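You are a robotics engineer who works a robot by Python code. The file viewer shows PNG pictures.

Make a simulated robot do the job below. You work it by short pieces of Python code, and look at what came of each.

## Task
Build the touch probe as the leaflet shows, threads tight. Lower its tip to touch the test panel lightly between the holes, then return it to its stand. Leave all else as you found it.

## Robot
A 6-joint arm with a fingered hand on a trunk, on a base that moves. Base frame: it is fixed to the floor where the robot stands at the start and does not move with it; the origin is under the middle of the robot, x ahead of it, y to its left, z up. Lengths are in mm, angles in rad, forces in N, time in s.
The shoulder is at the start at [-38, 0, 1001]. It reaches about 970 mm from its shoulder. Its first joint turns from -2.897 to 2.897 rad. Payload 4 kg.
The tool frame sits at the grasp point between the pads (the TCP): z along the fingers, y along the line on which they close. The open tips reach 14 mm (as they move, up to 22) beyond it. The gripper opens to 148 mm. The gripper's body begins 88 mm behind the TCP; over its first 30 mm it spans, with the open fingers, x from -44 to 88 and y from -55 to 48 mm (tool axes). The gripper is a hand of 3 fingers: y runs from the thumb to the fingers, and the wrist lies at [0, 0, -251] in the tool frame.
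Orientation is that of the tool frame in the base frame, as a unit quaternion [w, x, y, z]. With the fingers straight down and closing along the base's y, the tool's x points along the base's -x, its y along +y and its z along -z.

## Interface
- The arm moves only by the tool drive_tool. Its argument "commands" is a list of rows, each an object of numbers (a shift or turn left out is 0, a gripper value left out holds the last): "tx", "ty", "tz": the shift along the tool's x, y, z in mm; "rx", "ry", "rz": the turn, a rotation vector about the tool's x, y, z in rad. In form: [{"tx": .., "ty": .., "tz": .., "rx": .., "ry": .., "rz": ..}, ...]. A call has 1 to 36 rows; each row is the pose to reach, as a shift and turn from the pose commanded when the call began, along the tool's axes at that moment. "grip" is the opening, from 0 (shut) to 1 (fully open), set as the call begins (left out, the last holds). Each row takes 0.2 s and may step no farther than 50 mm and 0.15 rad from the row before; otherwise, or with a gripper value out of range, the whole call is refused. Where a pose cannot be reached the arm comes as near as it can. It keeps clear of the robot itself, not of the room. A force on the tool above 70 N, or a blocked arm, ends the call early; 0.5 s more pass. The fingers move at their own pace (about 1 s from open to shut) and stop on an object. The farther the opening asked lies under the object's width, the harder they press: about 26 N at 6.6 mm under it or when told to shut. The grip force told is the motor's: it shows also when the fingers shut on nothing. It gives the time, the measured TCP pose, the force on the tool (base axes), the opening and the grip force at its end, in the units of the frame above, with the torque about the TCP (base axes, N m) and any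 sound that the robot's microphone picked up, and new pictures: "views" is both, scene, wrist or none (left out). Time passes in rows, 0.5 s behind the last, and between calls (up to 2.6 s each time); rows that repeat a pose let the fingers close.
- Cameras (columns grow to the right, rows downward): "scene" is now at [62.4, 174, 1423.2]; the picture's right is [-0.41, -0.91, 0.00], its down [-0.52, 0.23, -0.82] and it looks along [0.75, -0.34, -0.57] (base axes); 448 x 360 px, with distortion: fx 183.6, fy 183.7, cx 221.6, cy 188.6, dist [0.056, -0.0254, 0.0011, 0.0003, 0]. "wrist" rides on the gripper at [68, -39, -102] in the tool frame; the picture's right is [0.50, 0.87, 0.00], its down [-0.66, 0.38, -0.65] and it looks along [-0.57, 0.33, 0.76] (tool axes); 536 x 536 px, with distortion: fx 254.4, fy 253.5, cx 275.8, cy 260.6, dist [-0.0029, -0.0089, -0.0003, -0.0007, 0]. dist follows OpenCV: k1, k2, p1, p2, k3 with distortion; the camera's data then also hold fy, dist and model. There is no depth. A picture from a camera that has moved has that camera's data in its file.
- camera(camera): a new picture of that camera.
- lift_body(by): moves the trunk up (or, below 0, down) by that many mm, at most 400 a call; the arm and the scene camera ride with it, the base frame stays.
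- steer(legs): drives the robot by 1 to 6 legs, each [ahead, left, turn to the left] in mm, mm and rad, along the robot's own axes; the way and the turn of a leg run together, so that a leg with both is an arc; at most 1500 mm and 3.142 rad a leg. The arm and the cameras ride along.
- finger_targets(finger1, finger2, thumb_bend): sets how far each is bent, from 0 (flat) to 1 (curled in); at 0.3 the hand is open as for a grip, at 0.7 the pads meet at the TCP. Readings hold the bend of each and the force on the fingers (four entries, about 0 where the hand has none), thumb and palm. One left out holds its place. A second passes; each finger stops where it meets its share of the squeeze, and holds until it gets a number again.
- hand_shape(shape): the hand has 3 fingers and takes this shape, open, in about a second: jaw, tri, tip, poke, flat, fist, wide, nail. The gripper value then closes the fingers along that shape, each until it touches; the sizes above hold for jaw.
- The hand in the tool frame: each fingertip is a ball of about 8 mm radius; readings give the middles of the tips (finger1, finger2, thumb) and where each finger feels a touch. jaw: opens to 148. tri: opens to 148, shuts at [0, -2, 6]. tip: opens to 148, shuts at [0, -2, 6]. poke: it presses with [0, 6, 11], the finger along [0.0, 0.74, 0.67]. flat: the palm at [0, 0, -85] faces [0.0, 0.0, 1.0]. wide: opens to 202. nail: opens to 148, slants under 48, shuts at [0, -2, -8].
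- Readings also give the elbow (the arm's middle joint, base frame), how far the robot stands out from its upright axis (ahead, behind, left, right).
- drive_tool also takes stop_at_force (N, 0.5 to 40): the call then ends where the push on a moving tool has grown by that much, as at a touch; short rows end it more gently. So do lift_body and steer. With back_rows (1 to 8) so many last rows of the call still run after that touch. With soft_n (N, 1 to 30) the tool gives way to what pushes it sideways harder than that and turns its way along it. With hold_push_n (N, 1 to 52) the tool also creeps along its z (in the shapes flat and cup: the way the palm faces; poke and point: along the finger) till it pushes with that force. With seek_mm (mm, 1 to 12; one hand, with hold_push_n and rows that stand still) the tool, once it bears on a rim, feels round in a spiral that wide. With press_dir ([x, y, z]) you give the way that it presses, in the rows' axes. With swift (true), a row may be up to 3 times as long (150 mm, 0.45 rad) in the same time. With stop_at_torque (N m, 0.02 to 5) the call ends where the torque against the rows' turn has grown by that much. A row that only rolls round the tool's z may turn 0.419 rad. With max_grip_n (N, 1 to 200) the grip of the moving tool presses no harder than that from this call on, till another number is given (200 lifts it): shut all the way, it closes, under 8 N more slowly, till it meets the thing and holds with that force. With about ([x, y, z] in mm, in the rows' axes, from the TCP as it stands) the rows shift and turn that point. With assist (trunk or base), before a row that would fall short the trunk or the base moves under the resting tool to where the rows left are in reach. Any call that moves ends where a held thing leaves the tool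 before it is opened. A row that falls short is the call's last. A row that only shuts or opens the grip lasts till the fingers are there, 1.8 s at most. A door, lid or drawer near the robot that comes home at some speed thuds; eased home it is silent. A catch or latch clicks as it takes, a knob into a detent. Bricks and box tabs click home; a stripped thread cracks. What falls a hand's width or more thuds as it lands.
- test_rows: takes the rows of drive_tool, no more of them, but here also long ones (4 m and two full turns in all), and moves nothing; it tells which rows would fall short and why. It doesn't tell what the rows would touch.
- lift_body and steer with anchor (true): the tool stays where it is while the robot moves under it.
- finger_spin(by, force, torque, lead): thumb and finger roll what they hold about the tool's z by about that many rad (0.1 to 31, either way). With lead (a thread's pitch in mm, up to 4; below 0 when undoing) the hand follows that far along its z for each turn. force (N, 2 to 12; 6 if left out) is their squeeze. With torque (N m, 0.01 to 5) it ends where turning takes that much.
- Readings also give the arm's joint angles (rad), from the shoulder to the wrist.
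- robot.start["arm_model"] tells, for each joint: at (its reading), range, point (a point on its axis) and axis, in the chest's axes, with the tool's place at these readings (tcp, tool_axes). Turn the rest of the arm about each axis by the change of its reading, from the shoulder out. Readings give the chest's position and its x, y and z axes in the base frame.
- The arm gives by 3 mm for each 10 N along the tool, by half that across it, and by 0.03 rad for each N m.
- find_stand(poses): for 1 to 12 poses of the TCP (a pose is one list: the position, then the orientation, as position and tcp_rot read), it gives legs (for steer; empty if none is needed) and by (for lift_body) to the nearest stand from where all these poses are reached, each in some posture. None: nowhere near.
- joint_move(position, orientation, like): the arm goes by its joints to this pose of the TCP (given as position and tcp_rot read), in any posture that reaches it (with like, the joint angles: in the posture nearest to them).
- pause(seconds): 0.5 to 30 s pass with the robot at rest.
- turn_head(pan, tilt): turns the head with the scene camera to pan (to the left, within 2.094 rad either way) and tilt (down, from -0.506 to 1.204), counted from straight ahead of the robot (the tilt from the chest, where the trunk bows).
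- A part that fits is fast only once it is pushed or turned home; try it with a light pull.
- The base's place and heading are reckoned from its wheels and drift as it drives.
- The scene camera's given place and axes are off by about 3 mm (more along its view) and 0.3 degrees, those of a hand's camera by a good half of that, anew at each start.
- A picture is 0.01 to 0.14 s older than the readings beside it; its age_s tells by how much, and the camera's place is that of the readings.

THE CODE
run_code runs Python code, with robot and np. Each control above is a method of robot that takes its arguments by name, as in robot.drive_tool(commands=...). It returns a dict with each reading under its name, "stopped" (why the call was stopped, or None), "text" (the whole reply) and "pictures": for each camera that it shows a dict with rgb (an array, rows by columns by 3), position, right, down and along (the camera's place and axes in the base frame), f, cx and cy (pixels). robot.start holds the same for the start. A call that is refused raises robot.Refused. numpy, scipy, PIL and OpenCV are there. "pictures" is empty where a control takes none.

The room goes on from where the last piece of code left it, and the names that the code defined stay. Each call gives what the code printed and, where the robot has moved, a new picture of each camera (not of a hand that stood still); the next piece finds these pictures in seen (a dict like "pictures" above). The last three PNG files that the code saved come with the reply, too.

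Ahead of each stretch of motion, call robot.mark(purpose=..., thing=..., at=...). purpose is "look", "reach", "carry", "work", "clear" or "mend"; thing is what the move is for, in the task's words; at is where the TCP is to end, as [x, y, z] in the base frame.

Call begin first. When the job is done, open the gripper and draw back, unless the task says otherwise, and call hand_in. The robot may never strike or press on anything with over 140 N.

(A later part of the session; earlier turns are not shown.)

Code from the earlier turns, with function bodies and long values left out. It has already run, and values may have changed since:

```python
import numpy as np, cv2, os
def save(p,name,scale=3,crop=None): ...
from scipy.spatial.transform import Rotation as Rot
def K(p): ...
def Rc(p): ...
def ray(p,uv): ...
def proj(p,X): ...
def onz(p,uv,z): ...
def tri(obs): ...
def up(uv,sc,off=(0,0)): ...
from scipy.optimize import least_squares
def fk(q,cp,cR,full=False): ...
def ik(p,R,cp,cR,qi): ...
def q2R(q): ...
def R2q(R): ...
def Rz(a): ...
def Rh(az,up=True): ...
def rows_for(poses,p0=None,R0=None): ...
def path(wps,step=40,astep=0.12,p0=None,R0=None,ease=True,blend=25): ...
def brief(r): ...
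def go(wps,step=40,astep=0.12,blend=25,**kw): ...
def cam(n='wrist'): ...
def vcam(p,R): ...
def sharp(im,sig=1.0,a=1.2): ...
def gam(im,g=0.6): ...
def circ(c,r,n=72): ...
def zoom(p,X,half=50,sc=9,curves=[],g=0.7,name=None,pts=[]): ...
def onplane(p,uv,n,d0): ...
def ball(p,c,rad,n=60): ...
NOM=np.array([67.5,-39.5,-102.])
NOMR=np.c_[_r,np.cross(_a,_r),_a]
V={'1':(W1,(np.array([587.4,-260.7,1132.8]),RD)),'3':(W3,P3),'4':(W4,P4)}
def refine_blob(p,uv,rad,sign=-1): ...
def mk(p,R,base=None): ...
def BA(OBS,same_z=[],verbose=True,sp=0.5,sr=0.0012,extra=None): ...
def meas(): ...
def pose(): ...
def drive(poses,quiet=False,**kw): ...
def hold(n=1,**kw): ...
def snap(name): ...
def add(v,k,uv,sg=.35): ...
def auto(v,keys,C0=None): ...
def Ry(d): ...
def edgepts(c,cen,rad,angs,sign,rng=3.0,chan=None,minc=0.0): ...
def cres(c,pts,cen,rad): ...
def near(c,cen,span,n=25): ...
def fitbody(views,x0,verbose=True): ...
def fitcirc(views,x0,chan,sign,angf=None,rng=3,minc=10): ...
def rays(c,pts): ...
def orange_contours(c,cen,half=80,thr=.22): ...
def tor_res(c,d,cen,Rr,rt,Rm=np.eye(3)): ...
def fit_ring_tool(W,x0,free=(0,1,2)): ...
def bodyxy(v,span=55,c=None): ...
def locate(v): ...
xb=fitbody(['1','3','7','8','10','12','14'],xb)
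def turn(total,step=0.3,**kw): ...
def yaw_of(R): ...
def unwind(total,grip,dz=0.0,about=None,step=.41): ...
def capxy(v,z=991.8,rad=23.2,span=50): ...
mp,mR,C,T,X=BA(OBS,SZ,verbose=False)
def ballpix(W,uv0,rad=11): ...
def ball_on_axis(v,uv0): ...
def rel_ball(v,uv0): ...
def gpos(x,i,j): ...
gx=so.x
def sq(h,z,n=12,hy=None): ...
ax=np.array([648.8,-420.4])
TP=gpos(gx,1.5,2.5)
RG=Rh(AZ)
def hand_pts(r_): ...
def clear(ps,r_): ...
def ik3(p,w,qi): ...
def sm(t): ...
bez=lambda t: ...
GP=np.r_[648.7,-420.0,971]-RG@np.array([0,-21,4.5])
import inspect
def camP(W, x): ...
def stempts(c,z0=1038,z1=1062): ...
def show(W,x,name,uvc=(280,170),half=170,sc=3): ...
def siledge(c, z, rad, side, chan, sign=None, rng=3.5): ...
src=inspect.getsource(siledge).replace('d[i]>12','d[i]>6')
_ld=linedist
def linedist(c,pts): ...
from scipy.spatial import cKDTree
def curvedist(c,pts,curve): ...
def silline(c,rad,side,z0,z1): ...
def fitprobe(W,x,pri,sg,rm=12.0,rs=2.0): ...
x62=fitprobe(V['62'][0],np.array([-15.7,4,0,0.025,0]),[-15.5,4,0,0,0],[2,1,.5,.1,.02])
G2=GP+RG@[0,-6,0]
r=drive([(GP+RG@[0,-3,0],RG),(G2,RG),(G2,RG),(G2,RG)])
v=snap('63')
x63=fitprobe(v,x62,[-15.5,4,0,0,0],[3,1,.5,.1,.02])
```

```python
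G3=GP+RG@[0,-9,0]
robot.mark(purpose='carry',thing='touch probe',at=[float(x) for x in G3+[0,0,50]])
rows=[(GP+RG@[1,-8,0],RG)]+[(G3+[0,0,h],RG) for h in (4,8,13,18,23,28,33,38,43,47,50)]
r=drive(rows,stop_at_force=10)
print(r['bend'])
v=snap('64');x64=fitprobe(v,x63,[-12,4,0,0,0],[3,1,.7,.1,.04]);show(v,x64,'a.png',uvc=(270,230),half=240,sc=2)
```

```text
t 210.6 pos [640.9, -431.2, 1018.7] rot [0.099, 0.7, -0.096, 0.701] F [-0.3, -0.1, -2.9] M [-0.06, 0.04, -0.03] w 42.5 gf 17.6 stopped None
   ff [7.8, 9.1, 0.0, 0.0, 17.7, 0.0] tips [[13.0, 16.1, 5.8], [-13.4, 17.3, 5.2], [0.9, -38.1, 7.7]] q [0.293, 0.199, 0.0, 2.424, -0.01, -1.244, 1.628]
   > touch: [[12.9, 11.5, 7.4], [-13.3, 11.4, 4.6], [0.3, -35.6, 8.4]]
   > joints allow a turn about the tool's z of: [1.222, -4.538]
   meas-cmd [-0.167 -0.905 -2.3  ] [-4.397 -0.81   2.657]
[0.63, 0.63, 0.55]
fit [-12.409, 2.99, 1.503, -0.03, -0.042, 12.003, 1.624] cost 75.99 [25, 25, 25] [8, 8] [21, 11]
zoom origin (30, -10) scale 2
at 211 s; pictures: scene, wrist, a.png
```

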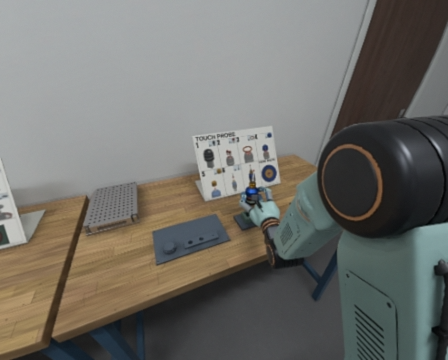

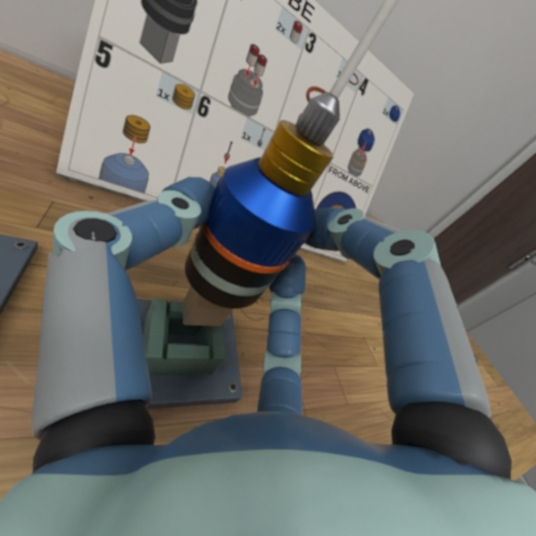

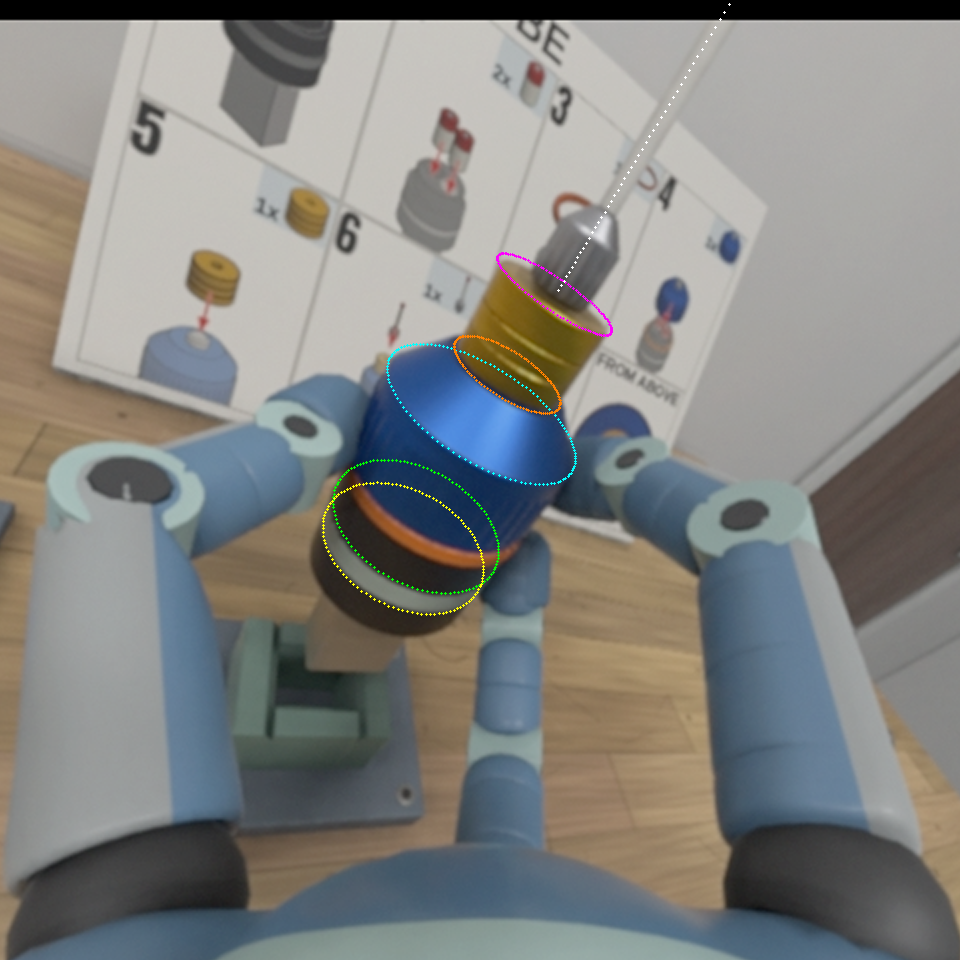

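```python
print(gx,TP)
print([k for k in X.keys()])
s=cam('scene')
G=np.array([gpos(gx,i,j) for i in range(0,13) for j in range(0,10)])
im=zoom(s,(112,208),40,12,[G,[TP]],name='a.png')
```

```text
[845.276   6.369 920.528  -0.037  21.17   16.031] [878.493  45.243 920.528]
['bA', 'bB', 'ball', 'blue', 'brass', 'c1', 'c2', 'h1', 'h2', 'pA', 'pB', 'sBL', 'sBR', 'sFL', 'sFR', 'tBL', 'tBR', 'tFL', 'tFR']
zoom origin (72, 168) scale 12
at 211 s; pictures: a.png
```

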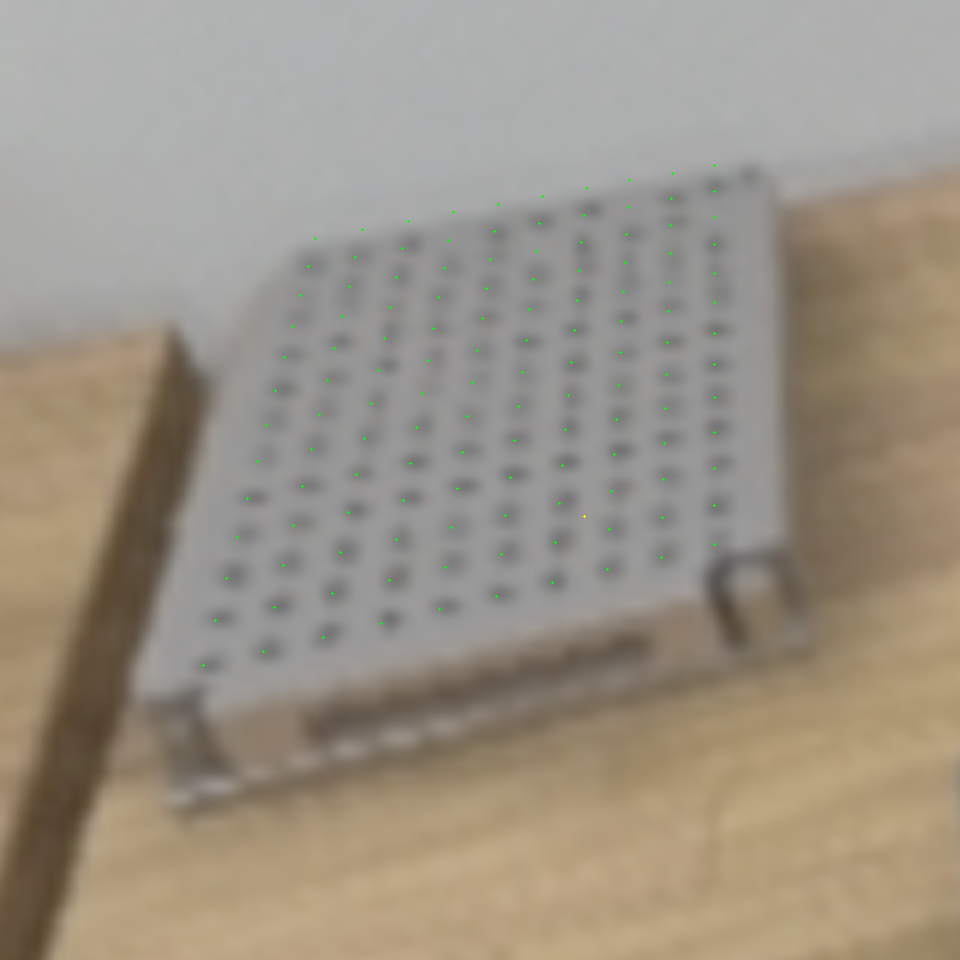

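```python
BALL=np.array([99.5,-14.8,3.0])
AZ=np.radians(20)
RT=Rh(AZ,False)@Rz(0.025)
PT=TP+[0,0,3]-RT@BALL
print('touch TCP',PT)
def camat(p,R): return mk(p+R@mp,R@mR,V['64'][0])
for h in(25,35,50):
    c=camat(PT+[0,0,h],RT);uv=proj(c,G);z=(G-c['position'])@Rc(c)[:,2]
    ok=(uv[:,0]>3)&(uv[:,0]<533)&(uv[:,1]>3)&(uv[:,1]<533)&(z>0)
    print(h,ok.sum(),[(i//10,i%10) for i in np.where(ok)[0]][:12])
def smooth(u): return u*u*(3-2*u)
def carry(p0,p1,az0,az1,r0,r1,n,zc,rs=(0.04,0.97)):
    # eased straight carry with an arch, yaw and roll running together
    v=np.ones(n);v[:3]=[.35,.65,.9];v[-3:]=[.85,.6,.3];u=np.cumsum(v)/v.sum();out=[]
    for t in u:
        p=p0+(p1-p0)*t;p[2]+=zc(t)
        s=np.clip((t-rs[0])/(rs[1]-rs[0]),0,1)
        out.append((p,Rh(az0+(az1-az0)*t)@Rz(r0+(r1-r0)*s)))
    return out
p0=pose()[0].copy()
P1=PT+[0,0,35]
L=carry(p0,P1,np.radians(-16),AZ,0,-np.pi+0.025,29,lambda t:45*np.sin(np.pi*t**0.8),rs=(0.0,1.0))
print(np.abs(L[-1][1]-RT).max())
pp,RR=pose()
for p,R in L:
    tip=p+R@[103,-15,3];sh=p+R@[-80,-10,3]
    print(np.round(p),'step',round(np.linalg.norm(p-pp),1),round(Rot.from_matrix(RR.T@R).magnitude(),3),'tip',np.round(tip),'shank',np.round(sh));pp,RR=p,R
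print(robot.test_rows(commands=rows_for(L))['text'])
```

```text
touch TCP [ 871.465   55.783 1023.367]
25 16 [(np.int64(0), np.int64(2)), (np.int64(1), np.int64(1)), (np.int64(2), np.int64(0)), (np.int64(2), np.int64(7)), (np.int64(3), np.int64(7)), (np.int64(3), np.int64(8)), (np.int64(3), np.int64(9)), (np.int64(4), np.int64(8)), (np.int64(4), np.int64(9)), (np.int64(5), np.int64(8)), (np.int64(5), np.int64(9)), (np.int64(6), np.int64(8))]
35 10 [(np.int64(0), np.int64(3)), (np.int64(0), np.int64(4)), (np.int64(1), np.int64(2)), (np.int64(2), np.int64(1)), (np.int64(3), np.int64(0)), (np.int64(3), np.int64(8)), (np.int64(3), np.int64(9)), (np.int64(4), np.int64(9)), (np.int64(5), np.int64(9)), (np.int64(6), np.int64(9))]
50 8 [(np.int64(0), np.int64(5)), (np.int64(0), np.int64(6)), (np.int64(1), np.int64(4)), (np.int64(2), np.int64(2)), (np.int64(2), np.int64(3)), (np.int64(3), np.int64(1)), (np.int64(4), np.int64(1)), (np.int64(5), np.int64(0))]
3.469446951953614e-17
[ 644. -424. 1026.] step 8.6 0.042 tip [ 652. -406. 1128.] shank [ 649. -418.  946.]
[ 650. -412. 1033.] step 14.7 0.078 tip [ 659. -387. 1133.] shank [ 653. -412.  952.]
[ 657. -396. 1040.] step 19.8 0.107 tip [ 669. -360. 1138.] shank [ 659. -404.  960.]
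[ 666. -377. 1048.] step 21.6 0.119 tip [ 679. -331. 1140.] shank [ 665. -395.  969.]
[ 675. -359. 1055.] step 21.3 0.119 tip [ 689. -302. 1140.] shank [ 673. -386.  978.]
[ 683. -341. 1060.] step 21.0 0.119 tip [ 698. -274. 1139.] shank [ 681. -376.  988.]
[ 692. -323. 1066.] step 20.8 0.119 tip [ 706. -247. 1136.] shank [ 689. -366.  998.]
[ 701. -304. 1070.] step 20.7 0.119 tip [ 714. -221. 1130.] shank [ 698. -355. 1007.]
[ 709. -286. 1074.] step 20.5 0.119 tip [ 721. -196. 1124.] shank [ 707. -344. 1018.]
[ 718. -268. 1077.] step 20.4 0.119 tip [ 728. -172. 1116.] shank [ 717. -332. 1028.]
[ 727. -250. 1079.] step 20.3 0.119 tip [ 734. -150. 1107.] shank [ 726. -319. 1038.]
[ 735. -231. 1081.] step 20.3 0.119 tip [ 741. -129. 1097.] shank [ 737. -305. 1048.]
[ 744. -213. 1083.] step 20.2 0.119 tip [ 747. -109. 1086.] shank [ 747. -290. 1058.]
[ 753. -195. 1083.] step 20.2 0.119 tip [ 753.  -91. 1075.] shank [ 758. -274. 1068.]
[ 761. -177. 1084.] step 20.2 0.119 tip [ 759.  -75. 1063.] shank [ 768. -257. 1078.]
[ 770. -159. 1083.] step 20.2 0.119 tip [ 766.  -60. 1051.] shank [ 779. -239. 1087.]
[ 779. -140. 1083.] step 20.2 0.119 tip [ 772.  -46. 1039.] shank [ 789. -219. 1096.]
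[ 787. -122. 1082.] step 20.2 0.119 tip [ 780.  -34. 1027.] shank [ 799. -199. 1104.]
[ 796. -104. 1080.] step 20.2 0.119 tip [ 787.  -22. 1016.] shank [ 809. -177. 1111.]
[ 804.  -86. 1078.] step 20.3 0.119 tip [ 795.  -12. 1005.] shank [ 819. -154. 1118.]
[ 813.  -67. 1076.] step 20.3 0.119 tip [804.  -3. 995.] shank [ 828. -131. 1124.]
[ 822.  -49. 1074.] step 20.3 0.119 tip [813.   5. 985.] shank [ 837. -106. 1129.]
[ 830.  -31. 1072.] step 20.3 0.119 tip [823.  13. 977.] shank [ 846.  -81. 1133.]
[ 839.  -13. 1069.] step 20.4 0.119 tip [834.  20. 970.] shank [ 853.  -55. 1136.]
[ 848.    6. 1066.] step 20.4 0.119 tip [845.  27. 964.] shank [ 861.  -29. 1138.]
[ 856.   24. 1063.] step 20.4 0.119 tip [857.  33. 960.] shank [ 868.   -2. 1139.]
[ 864.   39. 1061.] step 17.3 0.101 tip [867.  39. 957.] shank [ 873.   21. 1139.]
[ 869.   50. 1059.] step 12.2 0.072 tip [875.  43. 956.] shank [ 877.   37. 1138.]
[ 871.   56. 1058.] step 6.1 0.036 tip [879.  45. 955.] shank [ 878.   46. 1138.]
every row is in reach
fingertips at the last pose, as now bent (base frame): [[870.0, 74.0, 1045.0], [870.0, 75.0, 1071.0], [891.0, 23.0, 1057.0]]
at 211 s; pictures: scene, wrist
```

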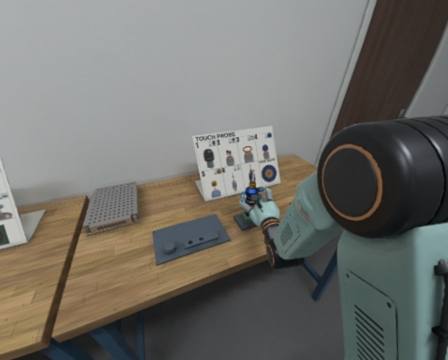

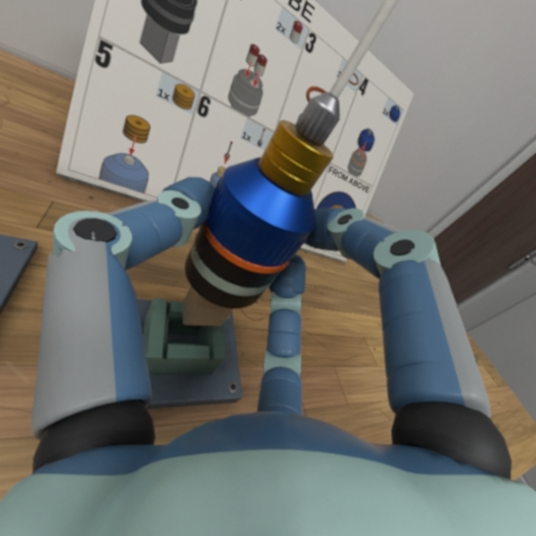

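```python
G=np.array([gpos(gx,i,j) for i in range(0,12) for j in range(0,10)])
def vis(c,G):
    q=(G-c['position'])@Rc(c);uv=proj(c,G)
    return (q[:,2]>0)&(abs(q[:,0]/q[:,2])<1.15)&(abs(q[:,1]/q[:,2])<1.15)&(uv[:,0]>3)&(uv[:,0]<533)&(uv[:,1]>3)&(uv[:,1]<533)
for k in V:
    c=C.get(k)
    if c is None:
        W=V[k][0];Rt=Rc(W)@NOMR.T;pt=W['position']-Rt@NOM;c=mk(pt+Rt@mp,Rt@mR,W)
    n=vis(c,G).sum()
    if n>5: print(k,k in C,n,np.round(c['position']),vis(c,TP[None]))
```

```text
1 True 120 [ 520. -300. 1235.] [ True]
3 True 120 [ 574. -438. 1147.] [ True]
4 True 110 [ 606. -171. 1048.] [ True]
5 True 105 [ 604. -166. 1010.] [ True]
6 True 105 [ 604. -168. 1013.] [ True]
7 True 28 [ 573. -410. 1126.] [False]
8 True 21 [ 570. -412. 1106.] [False]
9 True 21 [ 571. -411. 1094.] [False]
10 True 36 [ 572. -412. 1137.] [False]
11 True 120 [ 654. -268. 1038.] [ True]
12 True 120 [ 581. -466. 1110.] [ True]
13 True 120 [ 578. -463. 1095.] [ True]
14 True 120 [ 579. -465. 1136.] [ True]
15 True 120 [ 582. -157. 1038.] [ True]
16 True 120 [ 586. -156. 1012.] [ True]
17 True 120 [ 586. -157. 1011.] [ True]
18 True 120 [ 600. -479. 1097.] [ True]
19 True 120 [ 600. -479. 1086.] [ True]
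20 True 120 [ 599. -480. 1082.] [ True]
21 True 120 [ 599. -481. 1075.] [ True]
22 True 120 [ 598. -483. 1127.] [ True]
23 True 39 [ 601. -252. 1036.] [False]
24 True 29 [ 601. -250. 1011.] [False]
25 True 120 [ 636. -496. 1113.] [ True]
26 True 120 [ 637. -499. 1095.] [ True]
27 True 10 [ 688. -489. 1095.] [False]
28 True 8 [ 687. -488. 1092.] [False]
29 True 8 [ 688. -488. 1090.] [False]
34 True 120 [ 622. -100. 1031.] [ True]
35 True 120 [ 622.  -99. 1007.] [ True]
36 True 120 [ 637. -496. 1132.] [ True]
37 True 120 [ 637. -496. 1120.] [ True]
38 True 120 [ 639. -497. 1121.] [ True]
39 True 120 [ 637. -498. 1157.] [ True]
40 True 114 [ 613. -329. 1032.] [ True]
41 False 112 [ 613. -330. 1014.] [ True]
42 False 112 [ 614. -332. 1014.] [ True]
43 True 120 [ 637. -497. 1154.] [ True]
44 True 120 [ 637. -498. 1145.] [ True]
45 True 120 [ 638. -498. 1138.] [ True]
46 False 20 [ 686. -488. 1138.] [ True]
47 True 120 [ 638. -499. 1137.] [ True]
48 False 20 [ 687. -489. 1136.] [False]
49 True 120 [ 638. -497. 1137.] [ True]
50 False 20 [ 687. -488. 1136.] [False]
51 True 120 [ 638. -499. 1136.] [ True]
52 False 20 [ 688. -488. 1136.] [ True]
53 True 120 [ 637. -498. 1136.] [ True]
at 211 s; pictures: none, as the robot has not moved
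```

```python
for k,n in(('34','a.png'),('15','b.png'),('4','c.png')):
    c=dict(C[k]);c['rgb']=V[k][0]['rgb']
    zoom(c,TP,60,8,[G,circ(TP,1.5,20)],name=n)
```

```text
zoom origin (329, 327) scale 8
zoom origin (137, 346) scale 8
zoom origin (411, 310) scale 8
at 211 s; pictures: a.png, b.png, c.png
```

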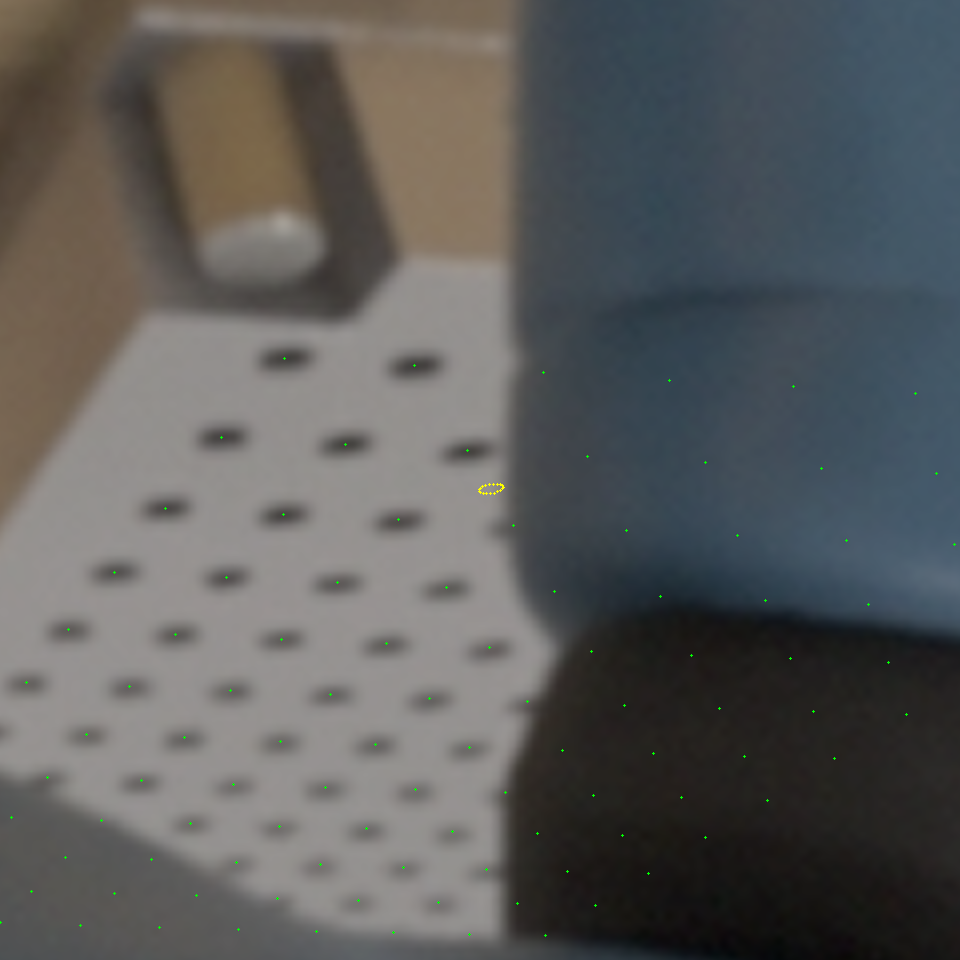

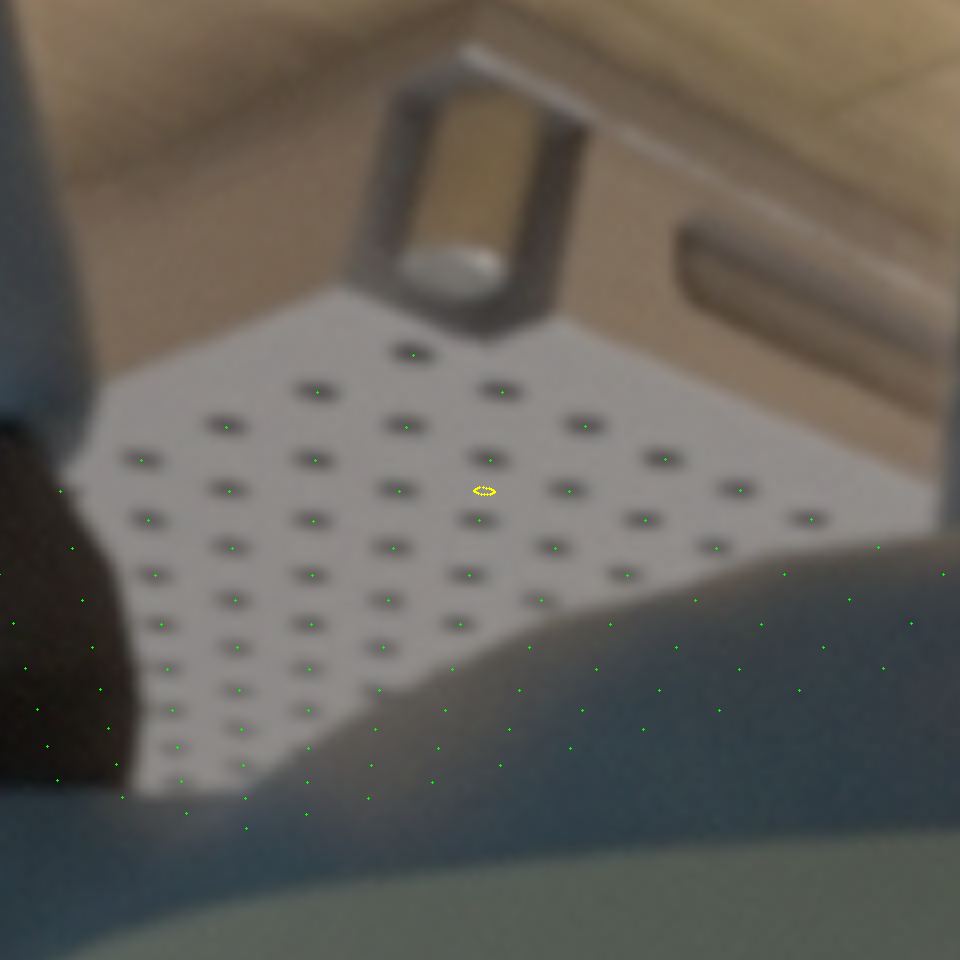

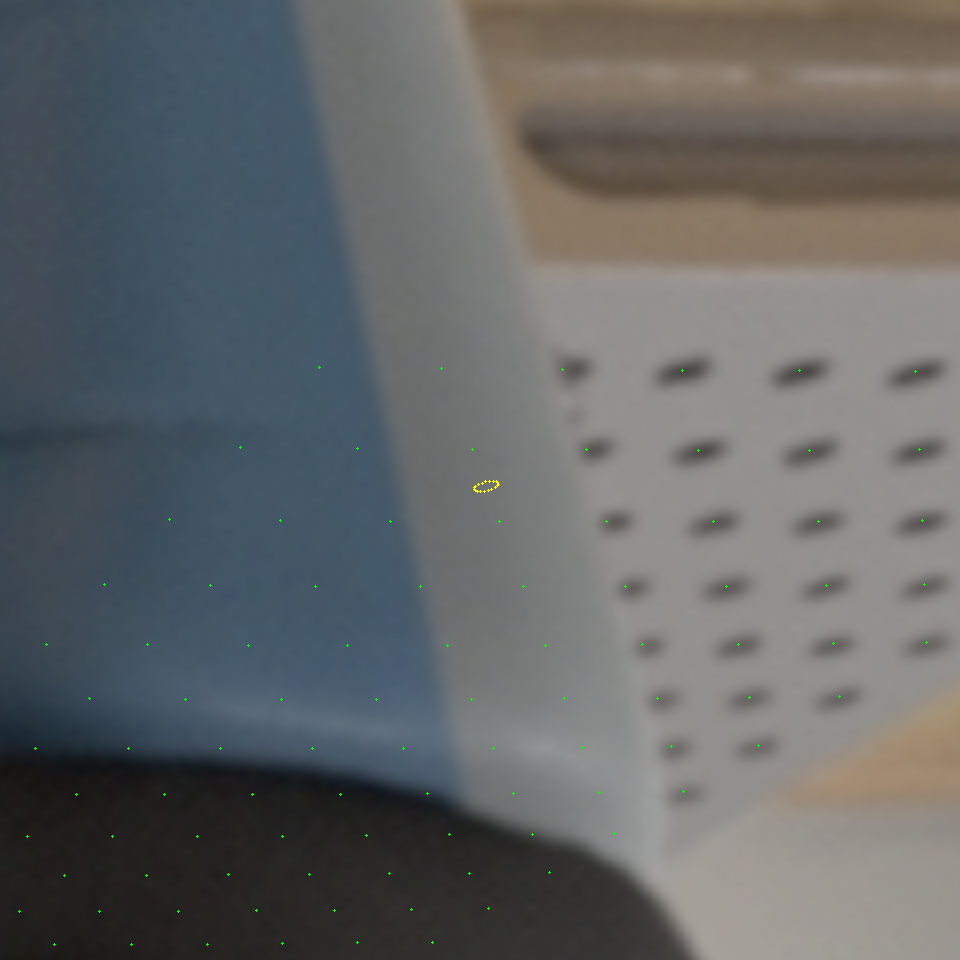

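```python
P1=PT+[0,0,25]
L=carry(p0,P1,np.radians(-16),AZ,0,-np.pi+0.025,29,lambda t:50*np.sin(np.pi*t**0.85),rs=(0.0,1.0))
print([round((p+R@[103,-15,3])[2]) for p,R in L])
print(robot.test_rows(commands=rows_for(L))['text'].split('\n')[0])
robot.mark(purpose='carry',thing='touch probe',at=[float(x) for x in P1])
r=drive(L);print(r['bend'])
v=snap('65');x65=fitprobe(v,x64,[-12,4,0,0,0],[3,1,.7,.1,.04]);show(v,x65,'a.png',uvc=(290,230),half=245,sc=2)
s=cam('scene');zoom(s,P1-[0,0,50],50,10,[],name='b.png');
```

```text
[1128, 1132, 1136, 1139, 1140, 1138, 1135, 1130, 1124, 1117, 1108, 1098, 1087, 1075, 1063, 1051, 1039, 1026, 1014, 1003, 992, 982, 972, 964, 957, 952, 948, 946, 945]
every row is in reach
t 216.8 pos [870.2, 54.5, 1045.5] rot [0.695, -0.113, 0.697, 0.132] F [-0.3, 0.9, -3.6] M [0.03, 0.05, 0.02] w 42.4 gf 17.3 stopped None
   ff [7.0, 9.5, 0.0, 0.0, 17.7, 0.0] tips [[15.2, 15.9, 6.5], [-12.7, 17.3, 6.1], [0.2, -39.0, 6.4]] q [-0.429, 0.642, 0.0, 1.407, 0.119, -0.67, -1.719]
   > touch: [[15.0, 11.5, 7.4], [-12.0, 11.5, 5.0], [-0.6, -34.4, 7.8]]
   > joints allow a turn about the tool's z of: [4.712, -1.222]
   meas-cmd [-1.265 -1.283 -2.867] [ 2.489 -1.088 -0.647]
[0.62, 0.64, 0.55]
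fit [-11.869, 4.219, 0.976, -0.067, -0.057, 11.826, 1.802] cost 78.5 [25, 17, 19] [8, 8] [20, 19]
zoom origin (45, -15) scale 2
zoom origin (60, 146) scale 10
at 217 s; pictures: scene, wrist, a.png, b.png
```

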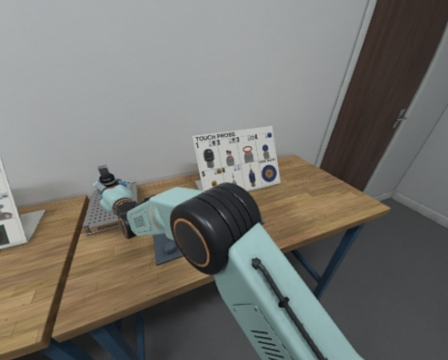

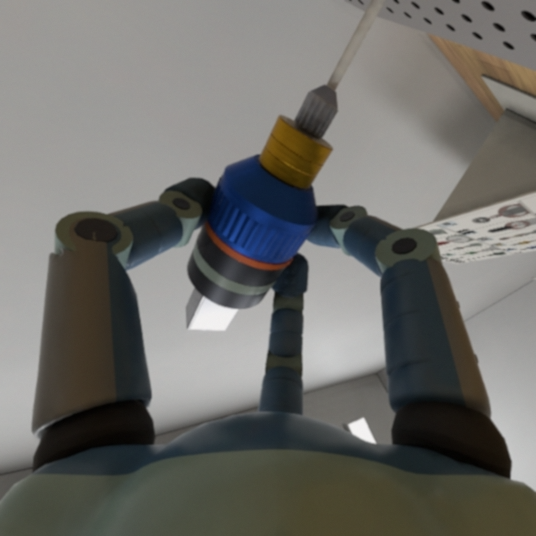

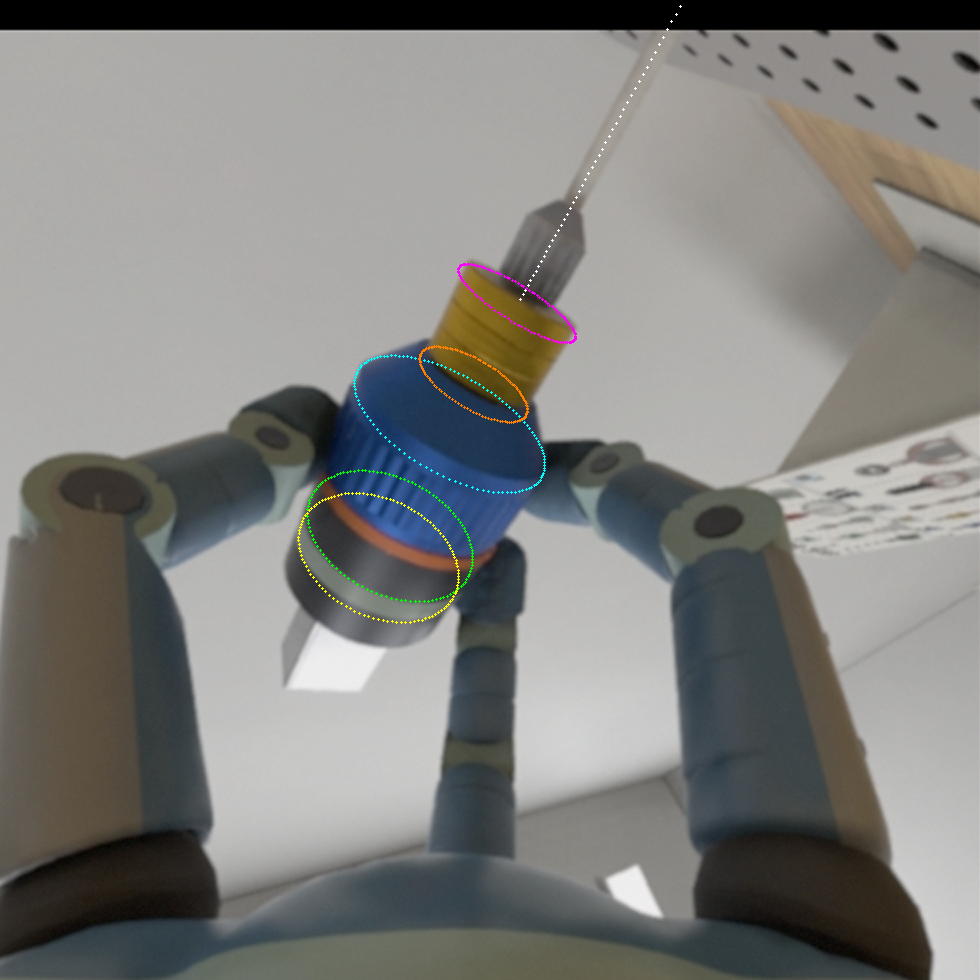

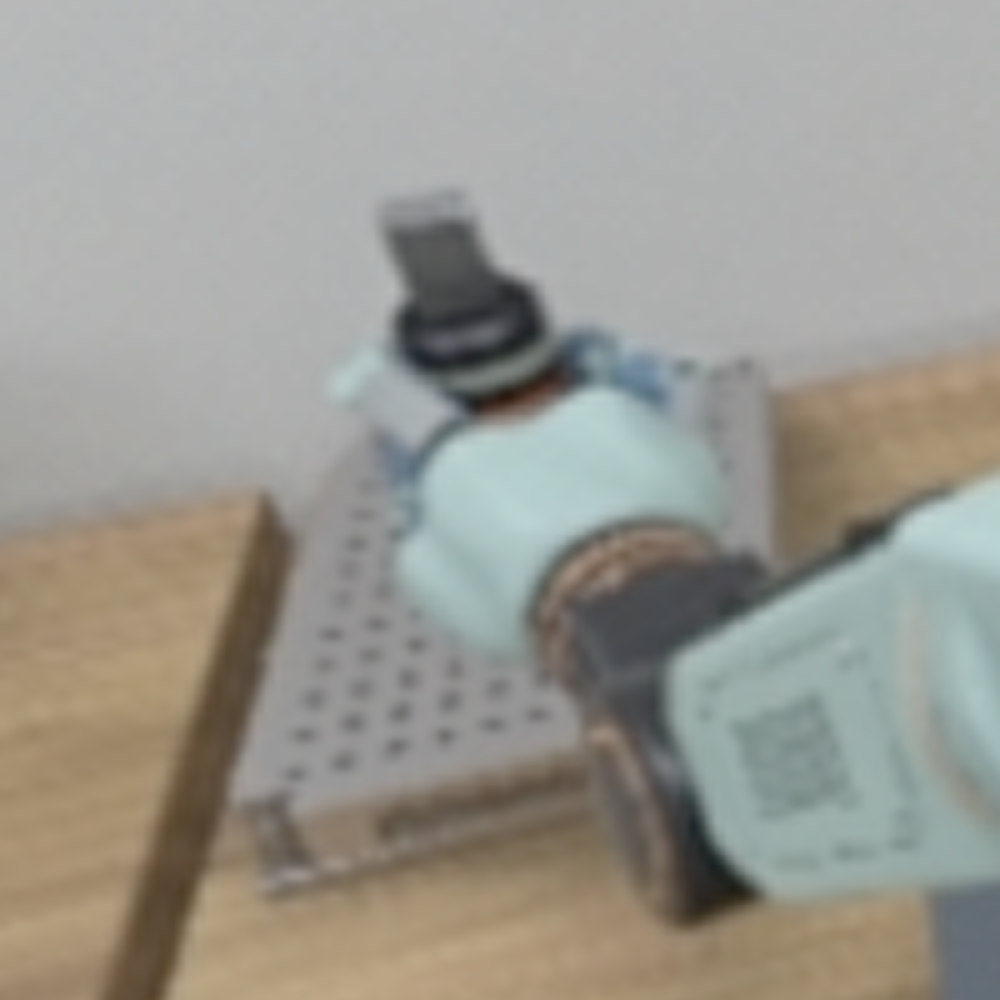

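```python
print('59 in T' , '59' in T)
if '59' in T:
    p,R=T['59'];print('axis in tool',R.T@(np.r_[ax,971]-p),'up in tool',R.T@[0,0,1])
x59=fitprobe(V['59'][0],np.array([-21,4,0,0,0]),[-21,4,0,0,0],[3,1,.7,.1,.04])
W=V['65'][0];Rt=Rc(W)@NOMR.T;pt=W['position']-Rt@NOM;print(pt,V['65'][1][0])
pt=(pt+V['65'][1][0])/2
c=mk(pt+Rt@mp,Rt@mR,W)
Gv=G[vis(c,G)];print(len(Gv))
im=zoom(c,(440,60),100,5,[circ(g,2.75,24) for g in Gv],name='a.png')
zoom(c,(240,290),70,7,[],name='b.png');
```

```text
59 in T True
axis in tool [  0.589 -20.079   3.652] up in tool [1.    0.002 0.002]
fit [-20.962, 3.163, 1.769, -0.008, -0.052, 11.977, 1.84] cost 44.8 [25, 25, 25] [7, 8] [14, 13]
[ 869.76    53.87  1046.201] [ 870.2   54.5 1045.5]
17
zoom origin (340, -40) scale 5
zoom origin (170, 220) scale 7
at 217 s; pictures: a.png, b.png
```

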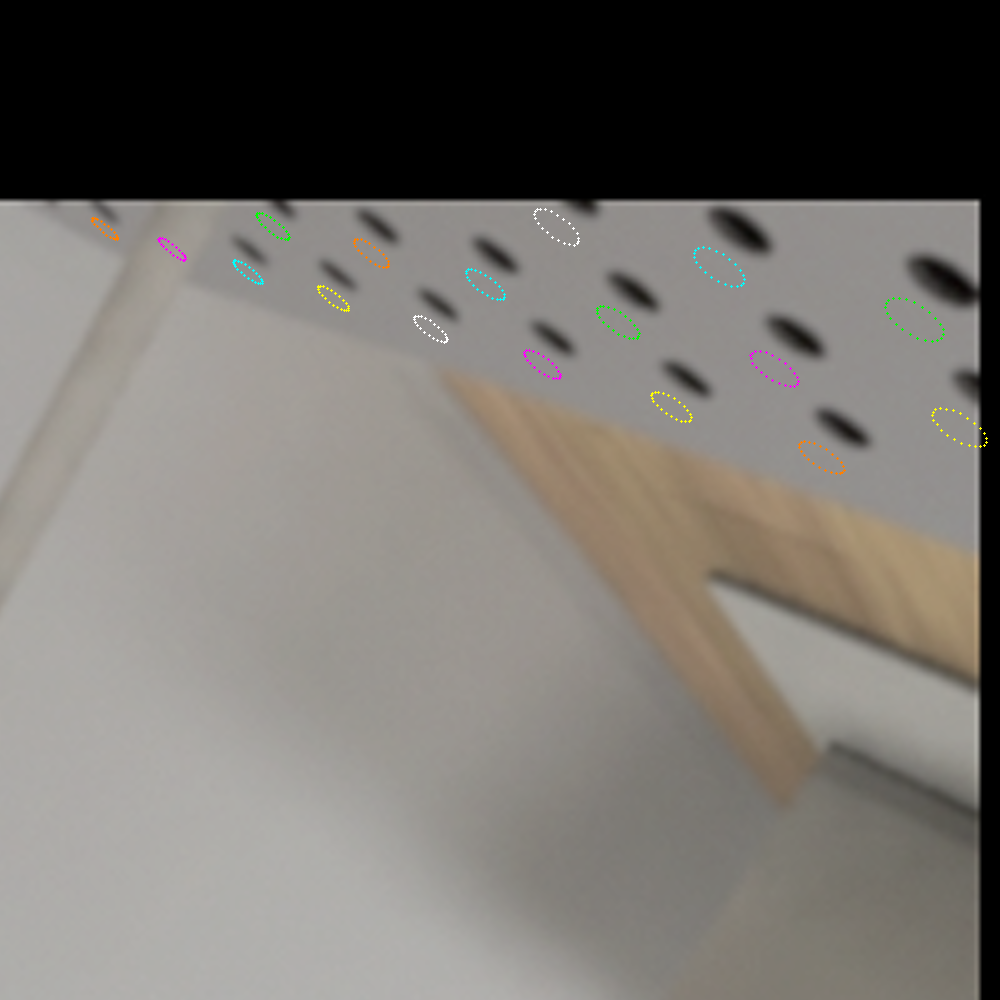

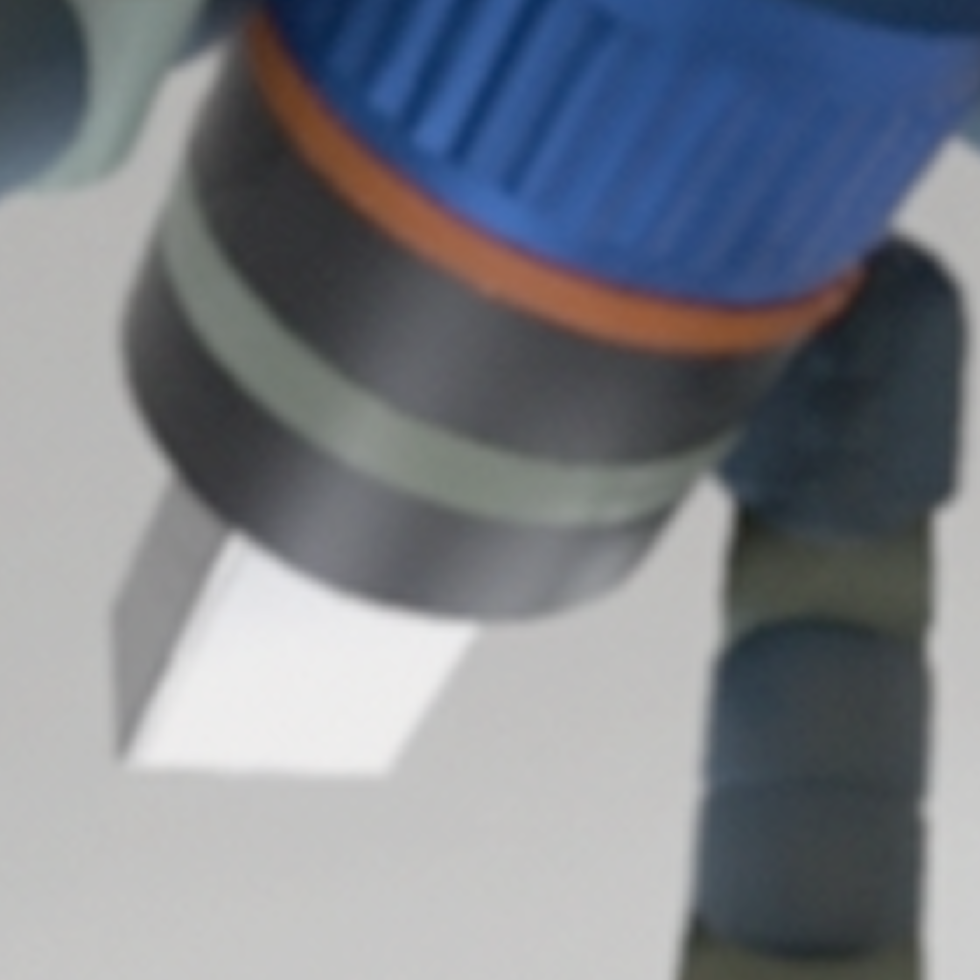

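```python
def holes(W,box=(345,0,536,70)):
    g=W['rgb'].astype(np.float32).mean(2);x0,y0,x1,y1=box
    bg=cv2.medianBlur(W['rgb'],21).astype(np.float32).mean(2);d=np.clip((bg-g)/bg,0,None)
    m=(d>.2).astype(np.uint8);m[:,:x0]=0;m[y1:]=0
    n,lab,st,cen=cv2.connectedComponentsWithStats(m);out=[]
    for i in range(1,n):
        x,y,w,h,a=st[i]
        if y==0 or x+w>=536 or a<5 or w>25 or h>20: continue
        k=cv2.dilate((lab==i).astype(np.uint8),np.ones((3,3)))*np.clip(d-.05,0,None);yy,xx=np.mgrid[:536,:536]
        out.append([(k*xx).sum()/k.sum(),(k*yy).sum()/k.sum()])
    return np.array(out)
def fitholes(k,off=(2,-6),box=(345,0,536,70),sr=2.0):
    W=V[k][0];Rt=Rc(W)@NOMR.T;pt=(W['position']-Rt@NOM+V[k][1][0])/2
    H=holes(W,box);c=mk(pt+Rt@mp,Rt@mR,W);Gv=G[vis(c,G)];q=proj(c,Gv)+off
    dd,ii=cKDTree(q).query(H);ok=dd<6;H=H[ok];Gm=Gv[ii[ok]]
    def un(x): return pt+x[:3],Rot.from_rotvec(x[3:]*1e-3).as_matrix()@Rt
    def f(x):
        p,R=un(x);return np.r_[((proj(mk(p+R@mp,R@mR,W),Gm)-H)/.25).ravel(),x[:3]/3,x[3:]/sr]
    so=least_squares(f,np.zeros(6));print(len(H),'shift',so.x,'rms px',np.sqrt(np.mean(so.fun[:-6]**2))*.25,'sd',np.sqrt(np.diag(np.linalg.inv(so.jac.T@so.jac))))
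    return un(so.x)
for sr in(1,3,10): p65,R65=fitholes('65',sr=sr)
p65,R65=fitholes('65',sr=3);print(p65)
```

```text
11 shift [2.504 3.173 1.678 0.211 1.437 0.154] rms px 0.13403533949018626 sd [0.312 0.379 0.184 0.95  0.755 0.898]
11 shift [2.465 2.416 1.903 1.568 3.559 2.051] rms px 0.06735300728363364 sd [0.324 0.583 0.3   2.163 1.222 1.843]
11 shift [2.442 1.731 1.998 3.24  4.883 3.927] rms px 0.035774869123090386 sd [0.335 0.725 0.378 2.998 1.449 2.367]
11 shift [2.465 2.416 1.903 1.568 3.559 2.051] rms px 0.06735300728363364 sd [0.324 0.583 0.3   2.163 1.222 1.843]
[ 872.445   56.601 1047.753]
at 217 s; pictures: none, as the robot has not moved
```

```python
bias=x59[:5]-np.array([-20.08,3.65,0.59,0.002,0.002])
for nm,x in(('64',x64),('65',x65)):
    xc=x[:5]-bias;c,o,Rp=camP(V[nm][0],xc);b=o+Rp[:,2]*99;print(nm,xc,b)
    cu,ou,Ru=camP(V[nm][0],x);print('  uncorrected',ou+Ru[:,2]*99)
xc=x65[:5]-bias;c,o,Rp=camP(V['65'][0],xc);BALL2=o+Rp[:,2]*99
bw=p65+R65@BALL2;print('ball',bw,'minus TP',bw-TP,'axis',R65@Rp[:,2])
show(V['65'][0],xc,'a.png',uvc=(290,165),half=170,sc=3)
```

```text
64 [-11.527   3.476   0.324  -0.02    0.012] [ 99.297 -13.501   4.693]
  uncorrected [100.372 -15.401  -1.139]
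65 [-10.987   4.705  -0.203  -0.057  -0.003] [ 98.636 -16.617   4.408]
  uncorrected [ 99.593 -18.504  -1.409]
ball [881.394  45.235 948.681] minus TP [ 2.901 -0.009 28.153] axis [ 0.008 -0.027 -1.   ]
zoom origin (120, -5) scale 3
at 217 s; pictures: a.png
```

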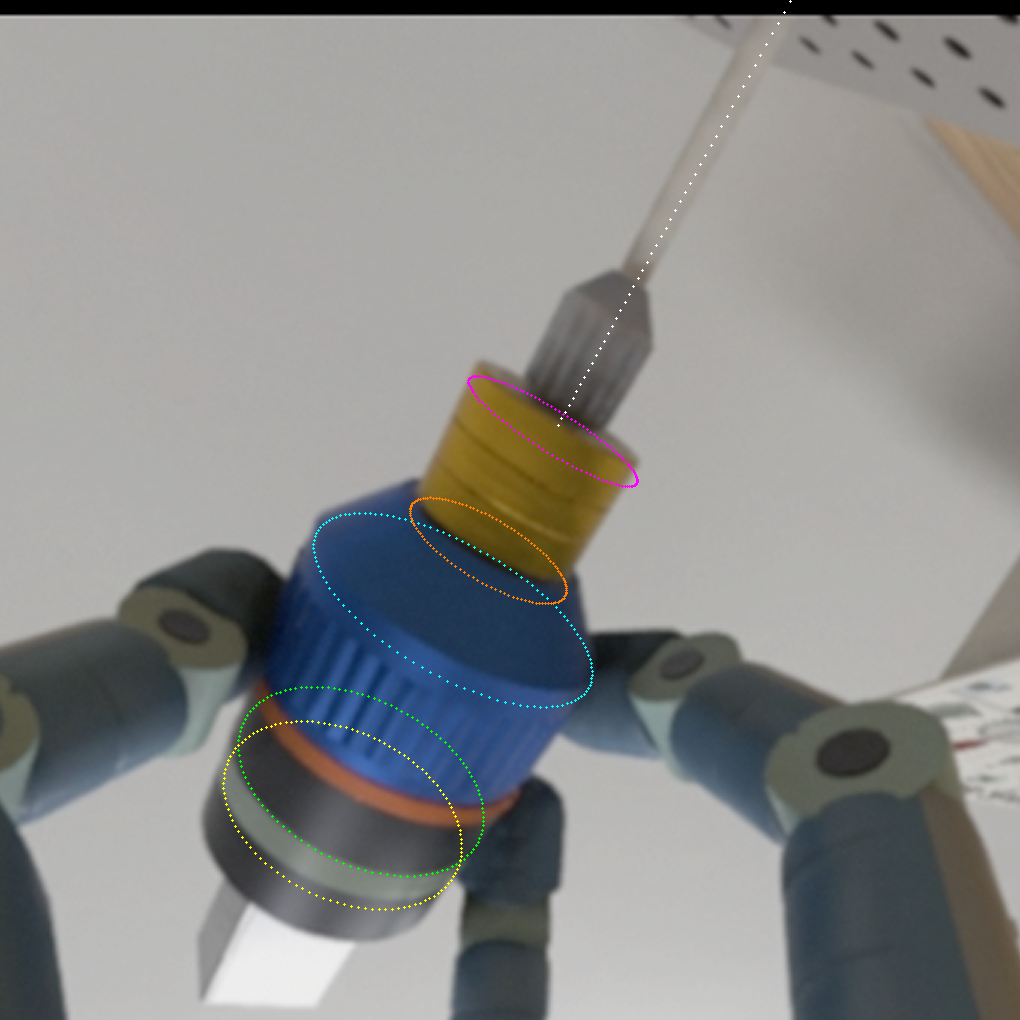

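```python
pc,Rcmd=pose();pc=pc.copy()
cor=np.array([-2.3,0.3,0])
hs=[4,9,13.5,16.5,18.3,19.3]+list(19.3+0.4*np.arange(1,31))
rows=[(pc+cor*min(1,h/16.5)-[0,0,h],Rcmd) for h in hs]
robot.mark(purpose='work',thing='probe tip on the test panel',at=[float(x) for x in pc+cor-[0,0,24]])
r=drive(rows,stop_at_force=1.2);print(r['text'])
v=snap('66');save(v,'w.png',2)
```

```text
t 221.8 pos [869.8, 57.4, 1023.1] rot [0.695, -0.112, 0.697, 0.132] F [0.0, 0.3, -3.5] M [0.05, 0.06, 0.0] w 42.4 gf 17.0 stopped stopped in row 23: the force on the tool changed by as much as was asked; the commanded pose now lies on the row's line, as far along as the tool got
   ff [7.2, 9.5, 0.0, 0.0, 17.8, 0.0] tips [[15.2, 15.9, 6.5], [-12.7, 17.3, 6.1], [0.2, -39.0, 6.4]] q [-0.431, 0.675, 0.0, 1.421, 0.113, -0.716, -1.71]
   > touch: [[15.5, 10.7, 6.9], [-12.2, 12.7, 4.9], [-0.6, -34.4, 6.9]]
   > joints allow a turn about the tool's z of: [4.712, -1.222]
   > stopped in row 23: the force on the tool changed by as much as was asked; the commanded pose now lies on the row's line, as far along as the tool got
   meas-cmd [0. 0. 0.] [0. 0. 0.]
time_s: 221.8
position: [869.8, 57.4, 1023.1]
tcp_rot: [0.695, -0.112, 0.697, 0.132]
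wrist_force: [0.0, 0.3, -3.5]
moment: [0.05, 0.06, 0.0]
gripper_width: 42.4
grip_force: 17.0
shape: fingers
bend: [0.62, 0.64, 0.55]
finger forces: [7.2, 9.5, 0.0, 0.0, 17.8, 0.0]
fingertips: [[15.2, 15.9, 6.5], [-12.7, 17.3, 6.1], [0.2, -39.0, 6.4]]
touch: [[15.5, 10.7, 6.9], [-12.2, 12.7, 4.9], [-0.6, -34.4, 6.9]]
joint angles: [-0.431, 0.675, 0.0, 1.421, 0.113, -0.716, -1.71]
elbow: [375.1, -161.0, 1216.7]
joints allow a turn about the tool's z of: [4.712, -1.222]
trunk travel left (down, up): [-150.0, 167.0]
robot x, y, heading: [124.6, -270.1, 0.001]
stands out: [773.0, 316.0, 363.0, 260.0]
chest position: [61.0, -271.1, 1005.6]
chest axes: [[0.9805, 0.0001, -0.1963], [-0.0001, 1.0, -0.0001], [0.1963, 0.0002, 0.9805]]
head pan, tilt: [-0.421, 0.604]
stopped in row 23: the force on the tool changed by as much as was asked; the commanded pose now lies on the row's line, as far along as the tool got
at 222 s; pictures: scene, wrist, w.png
```

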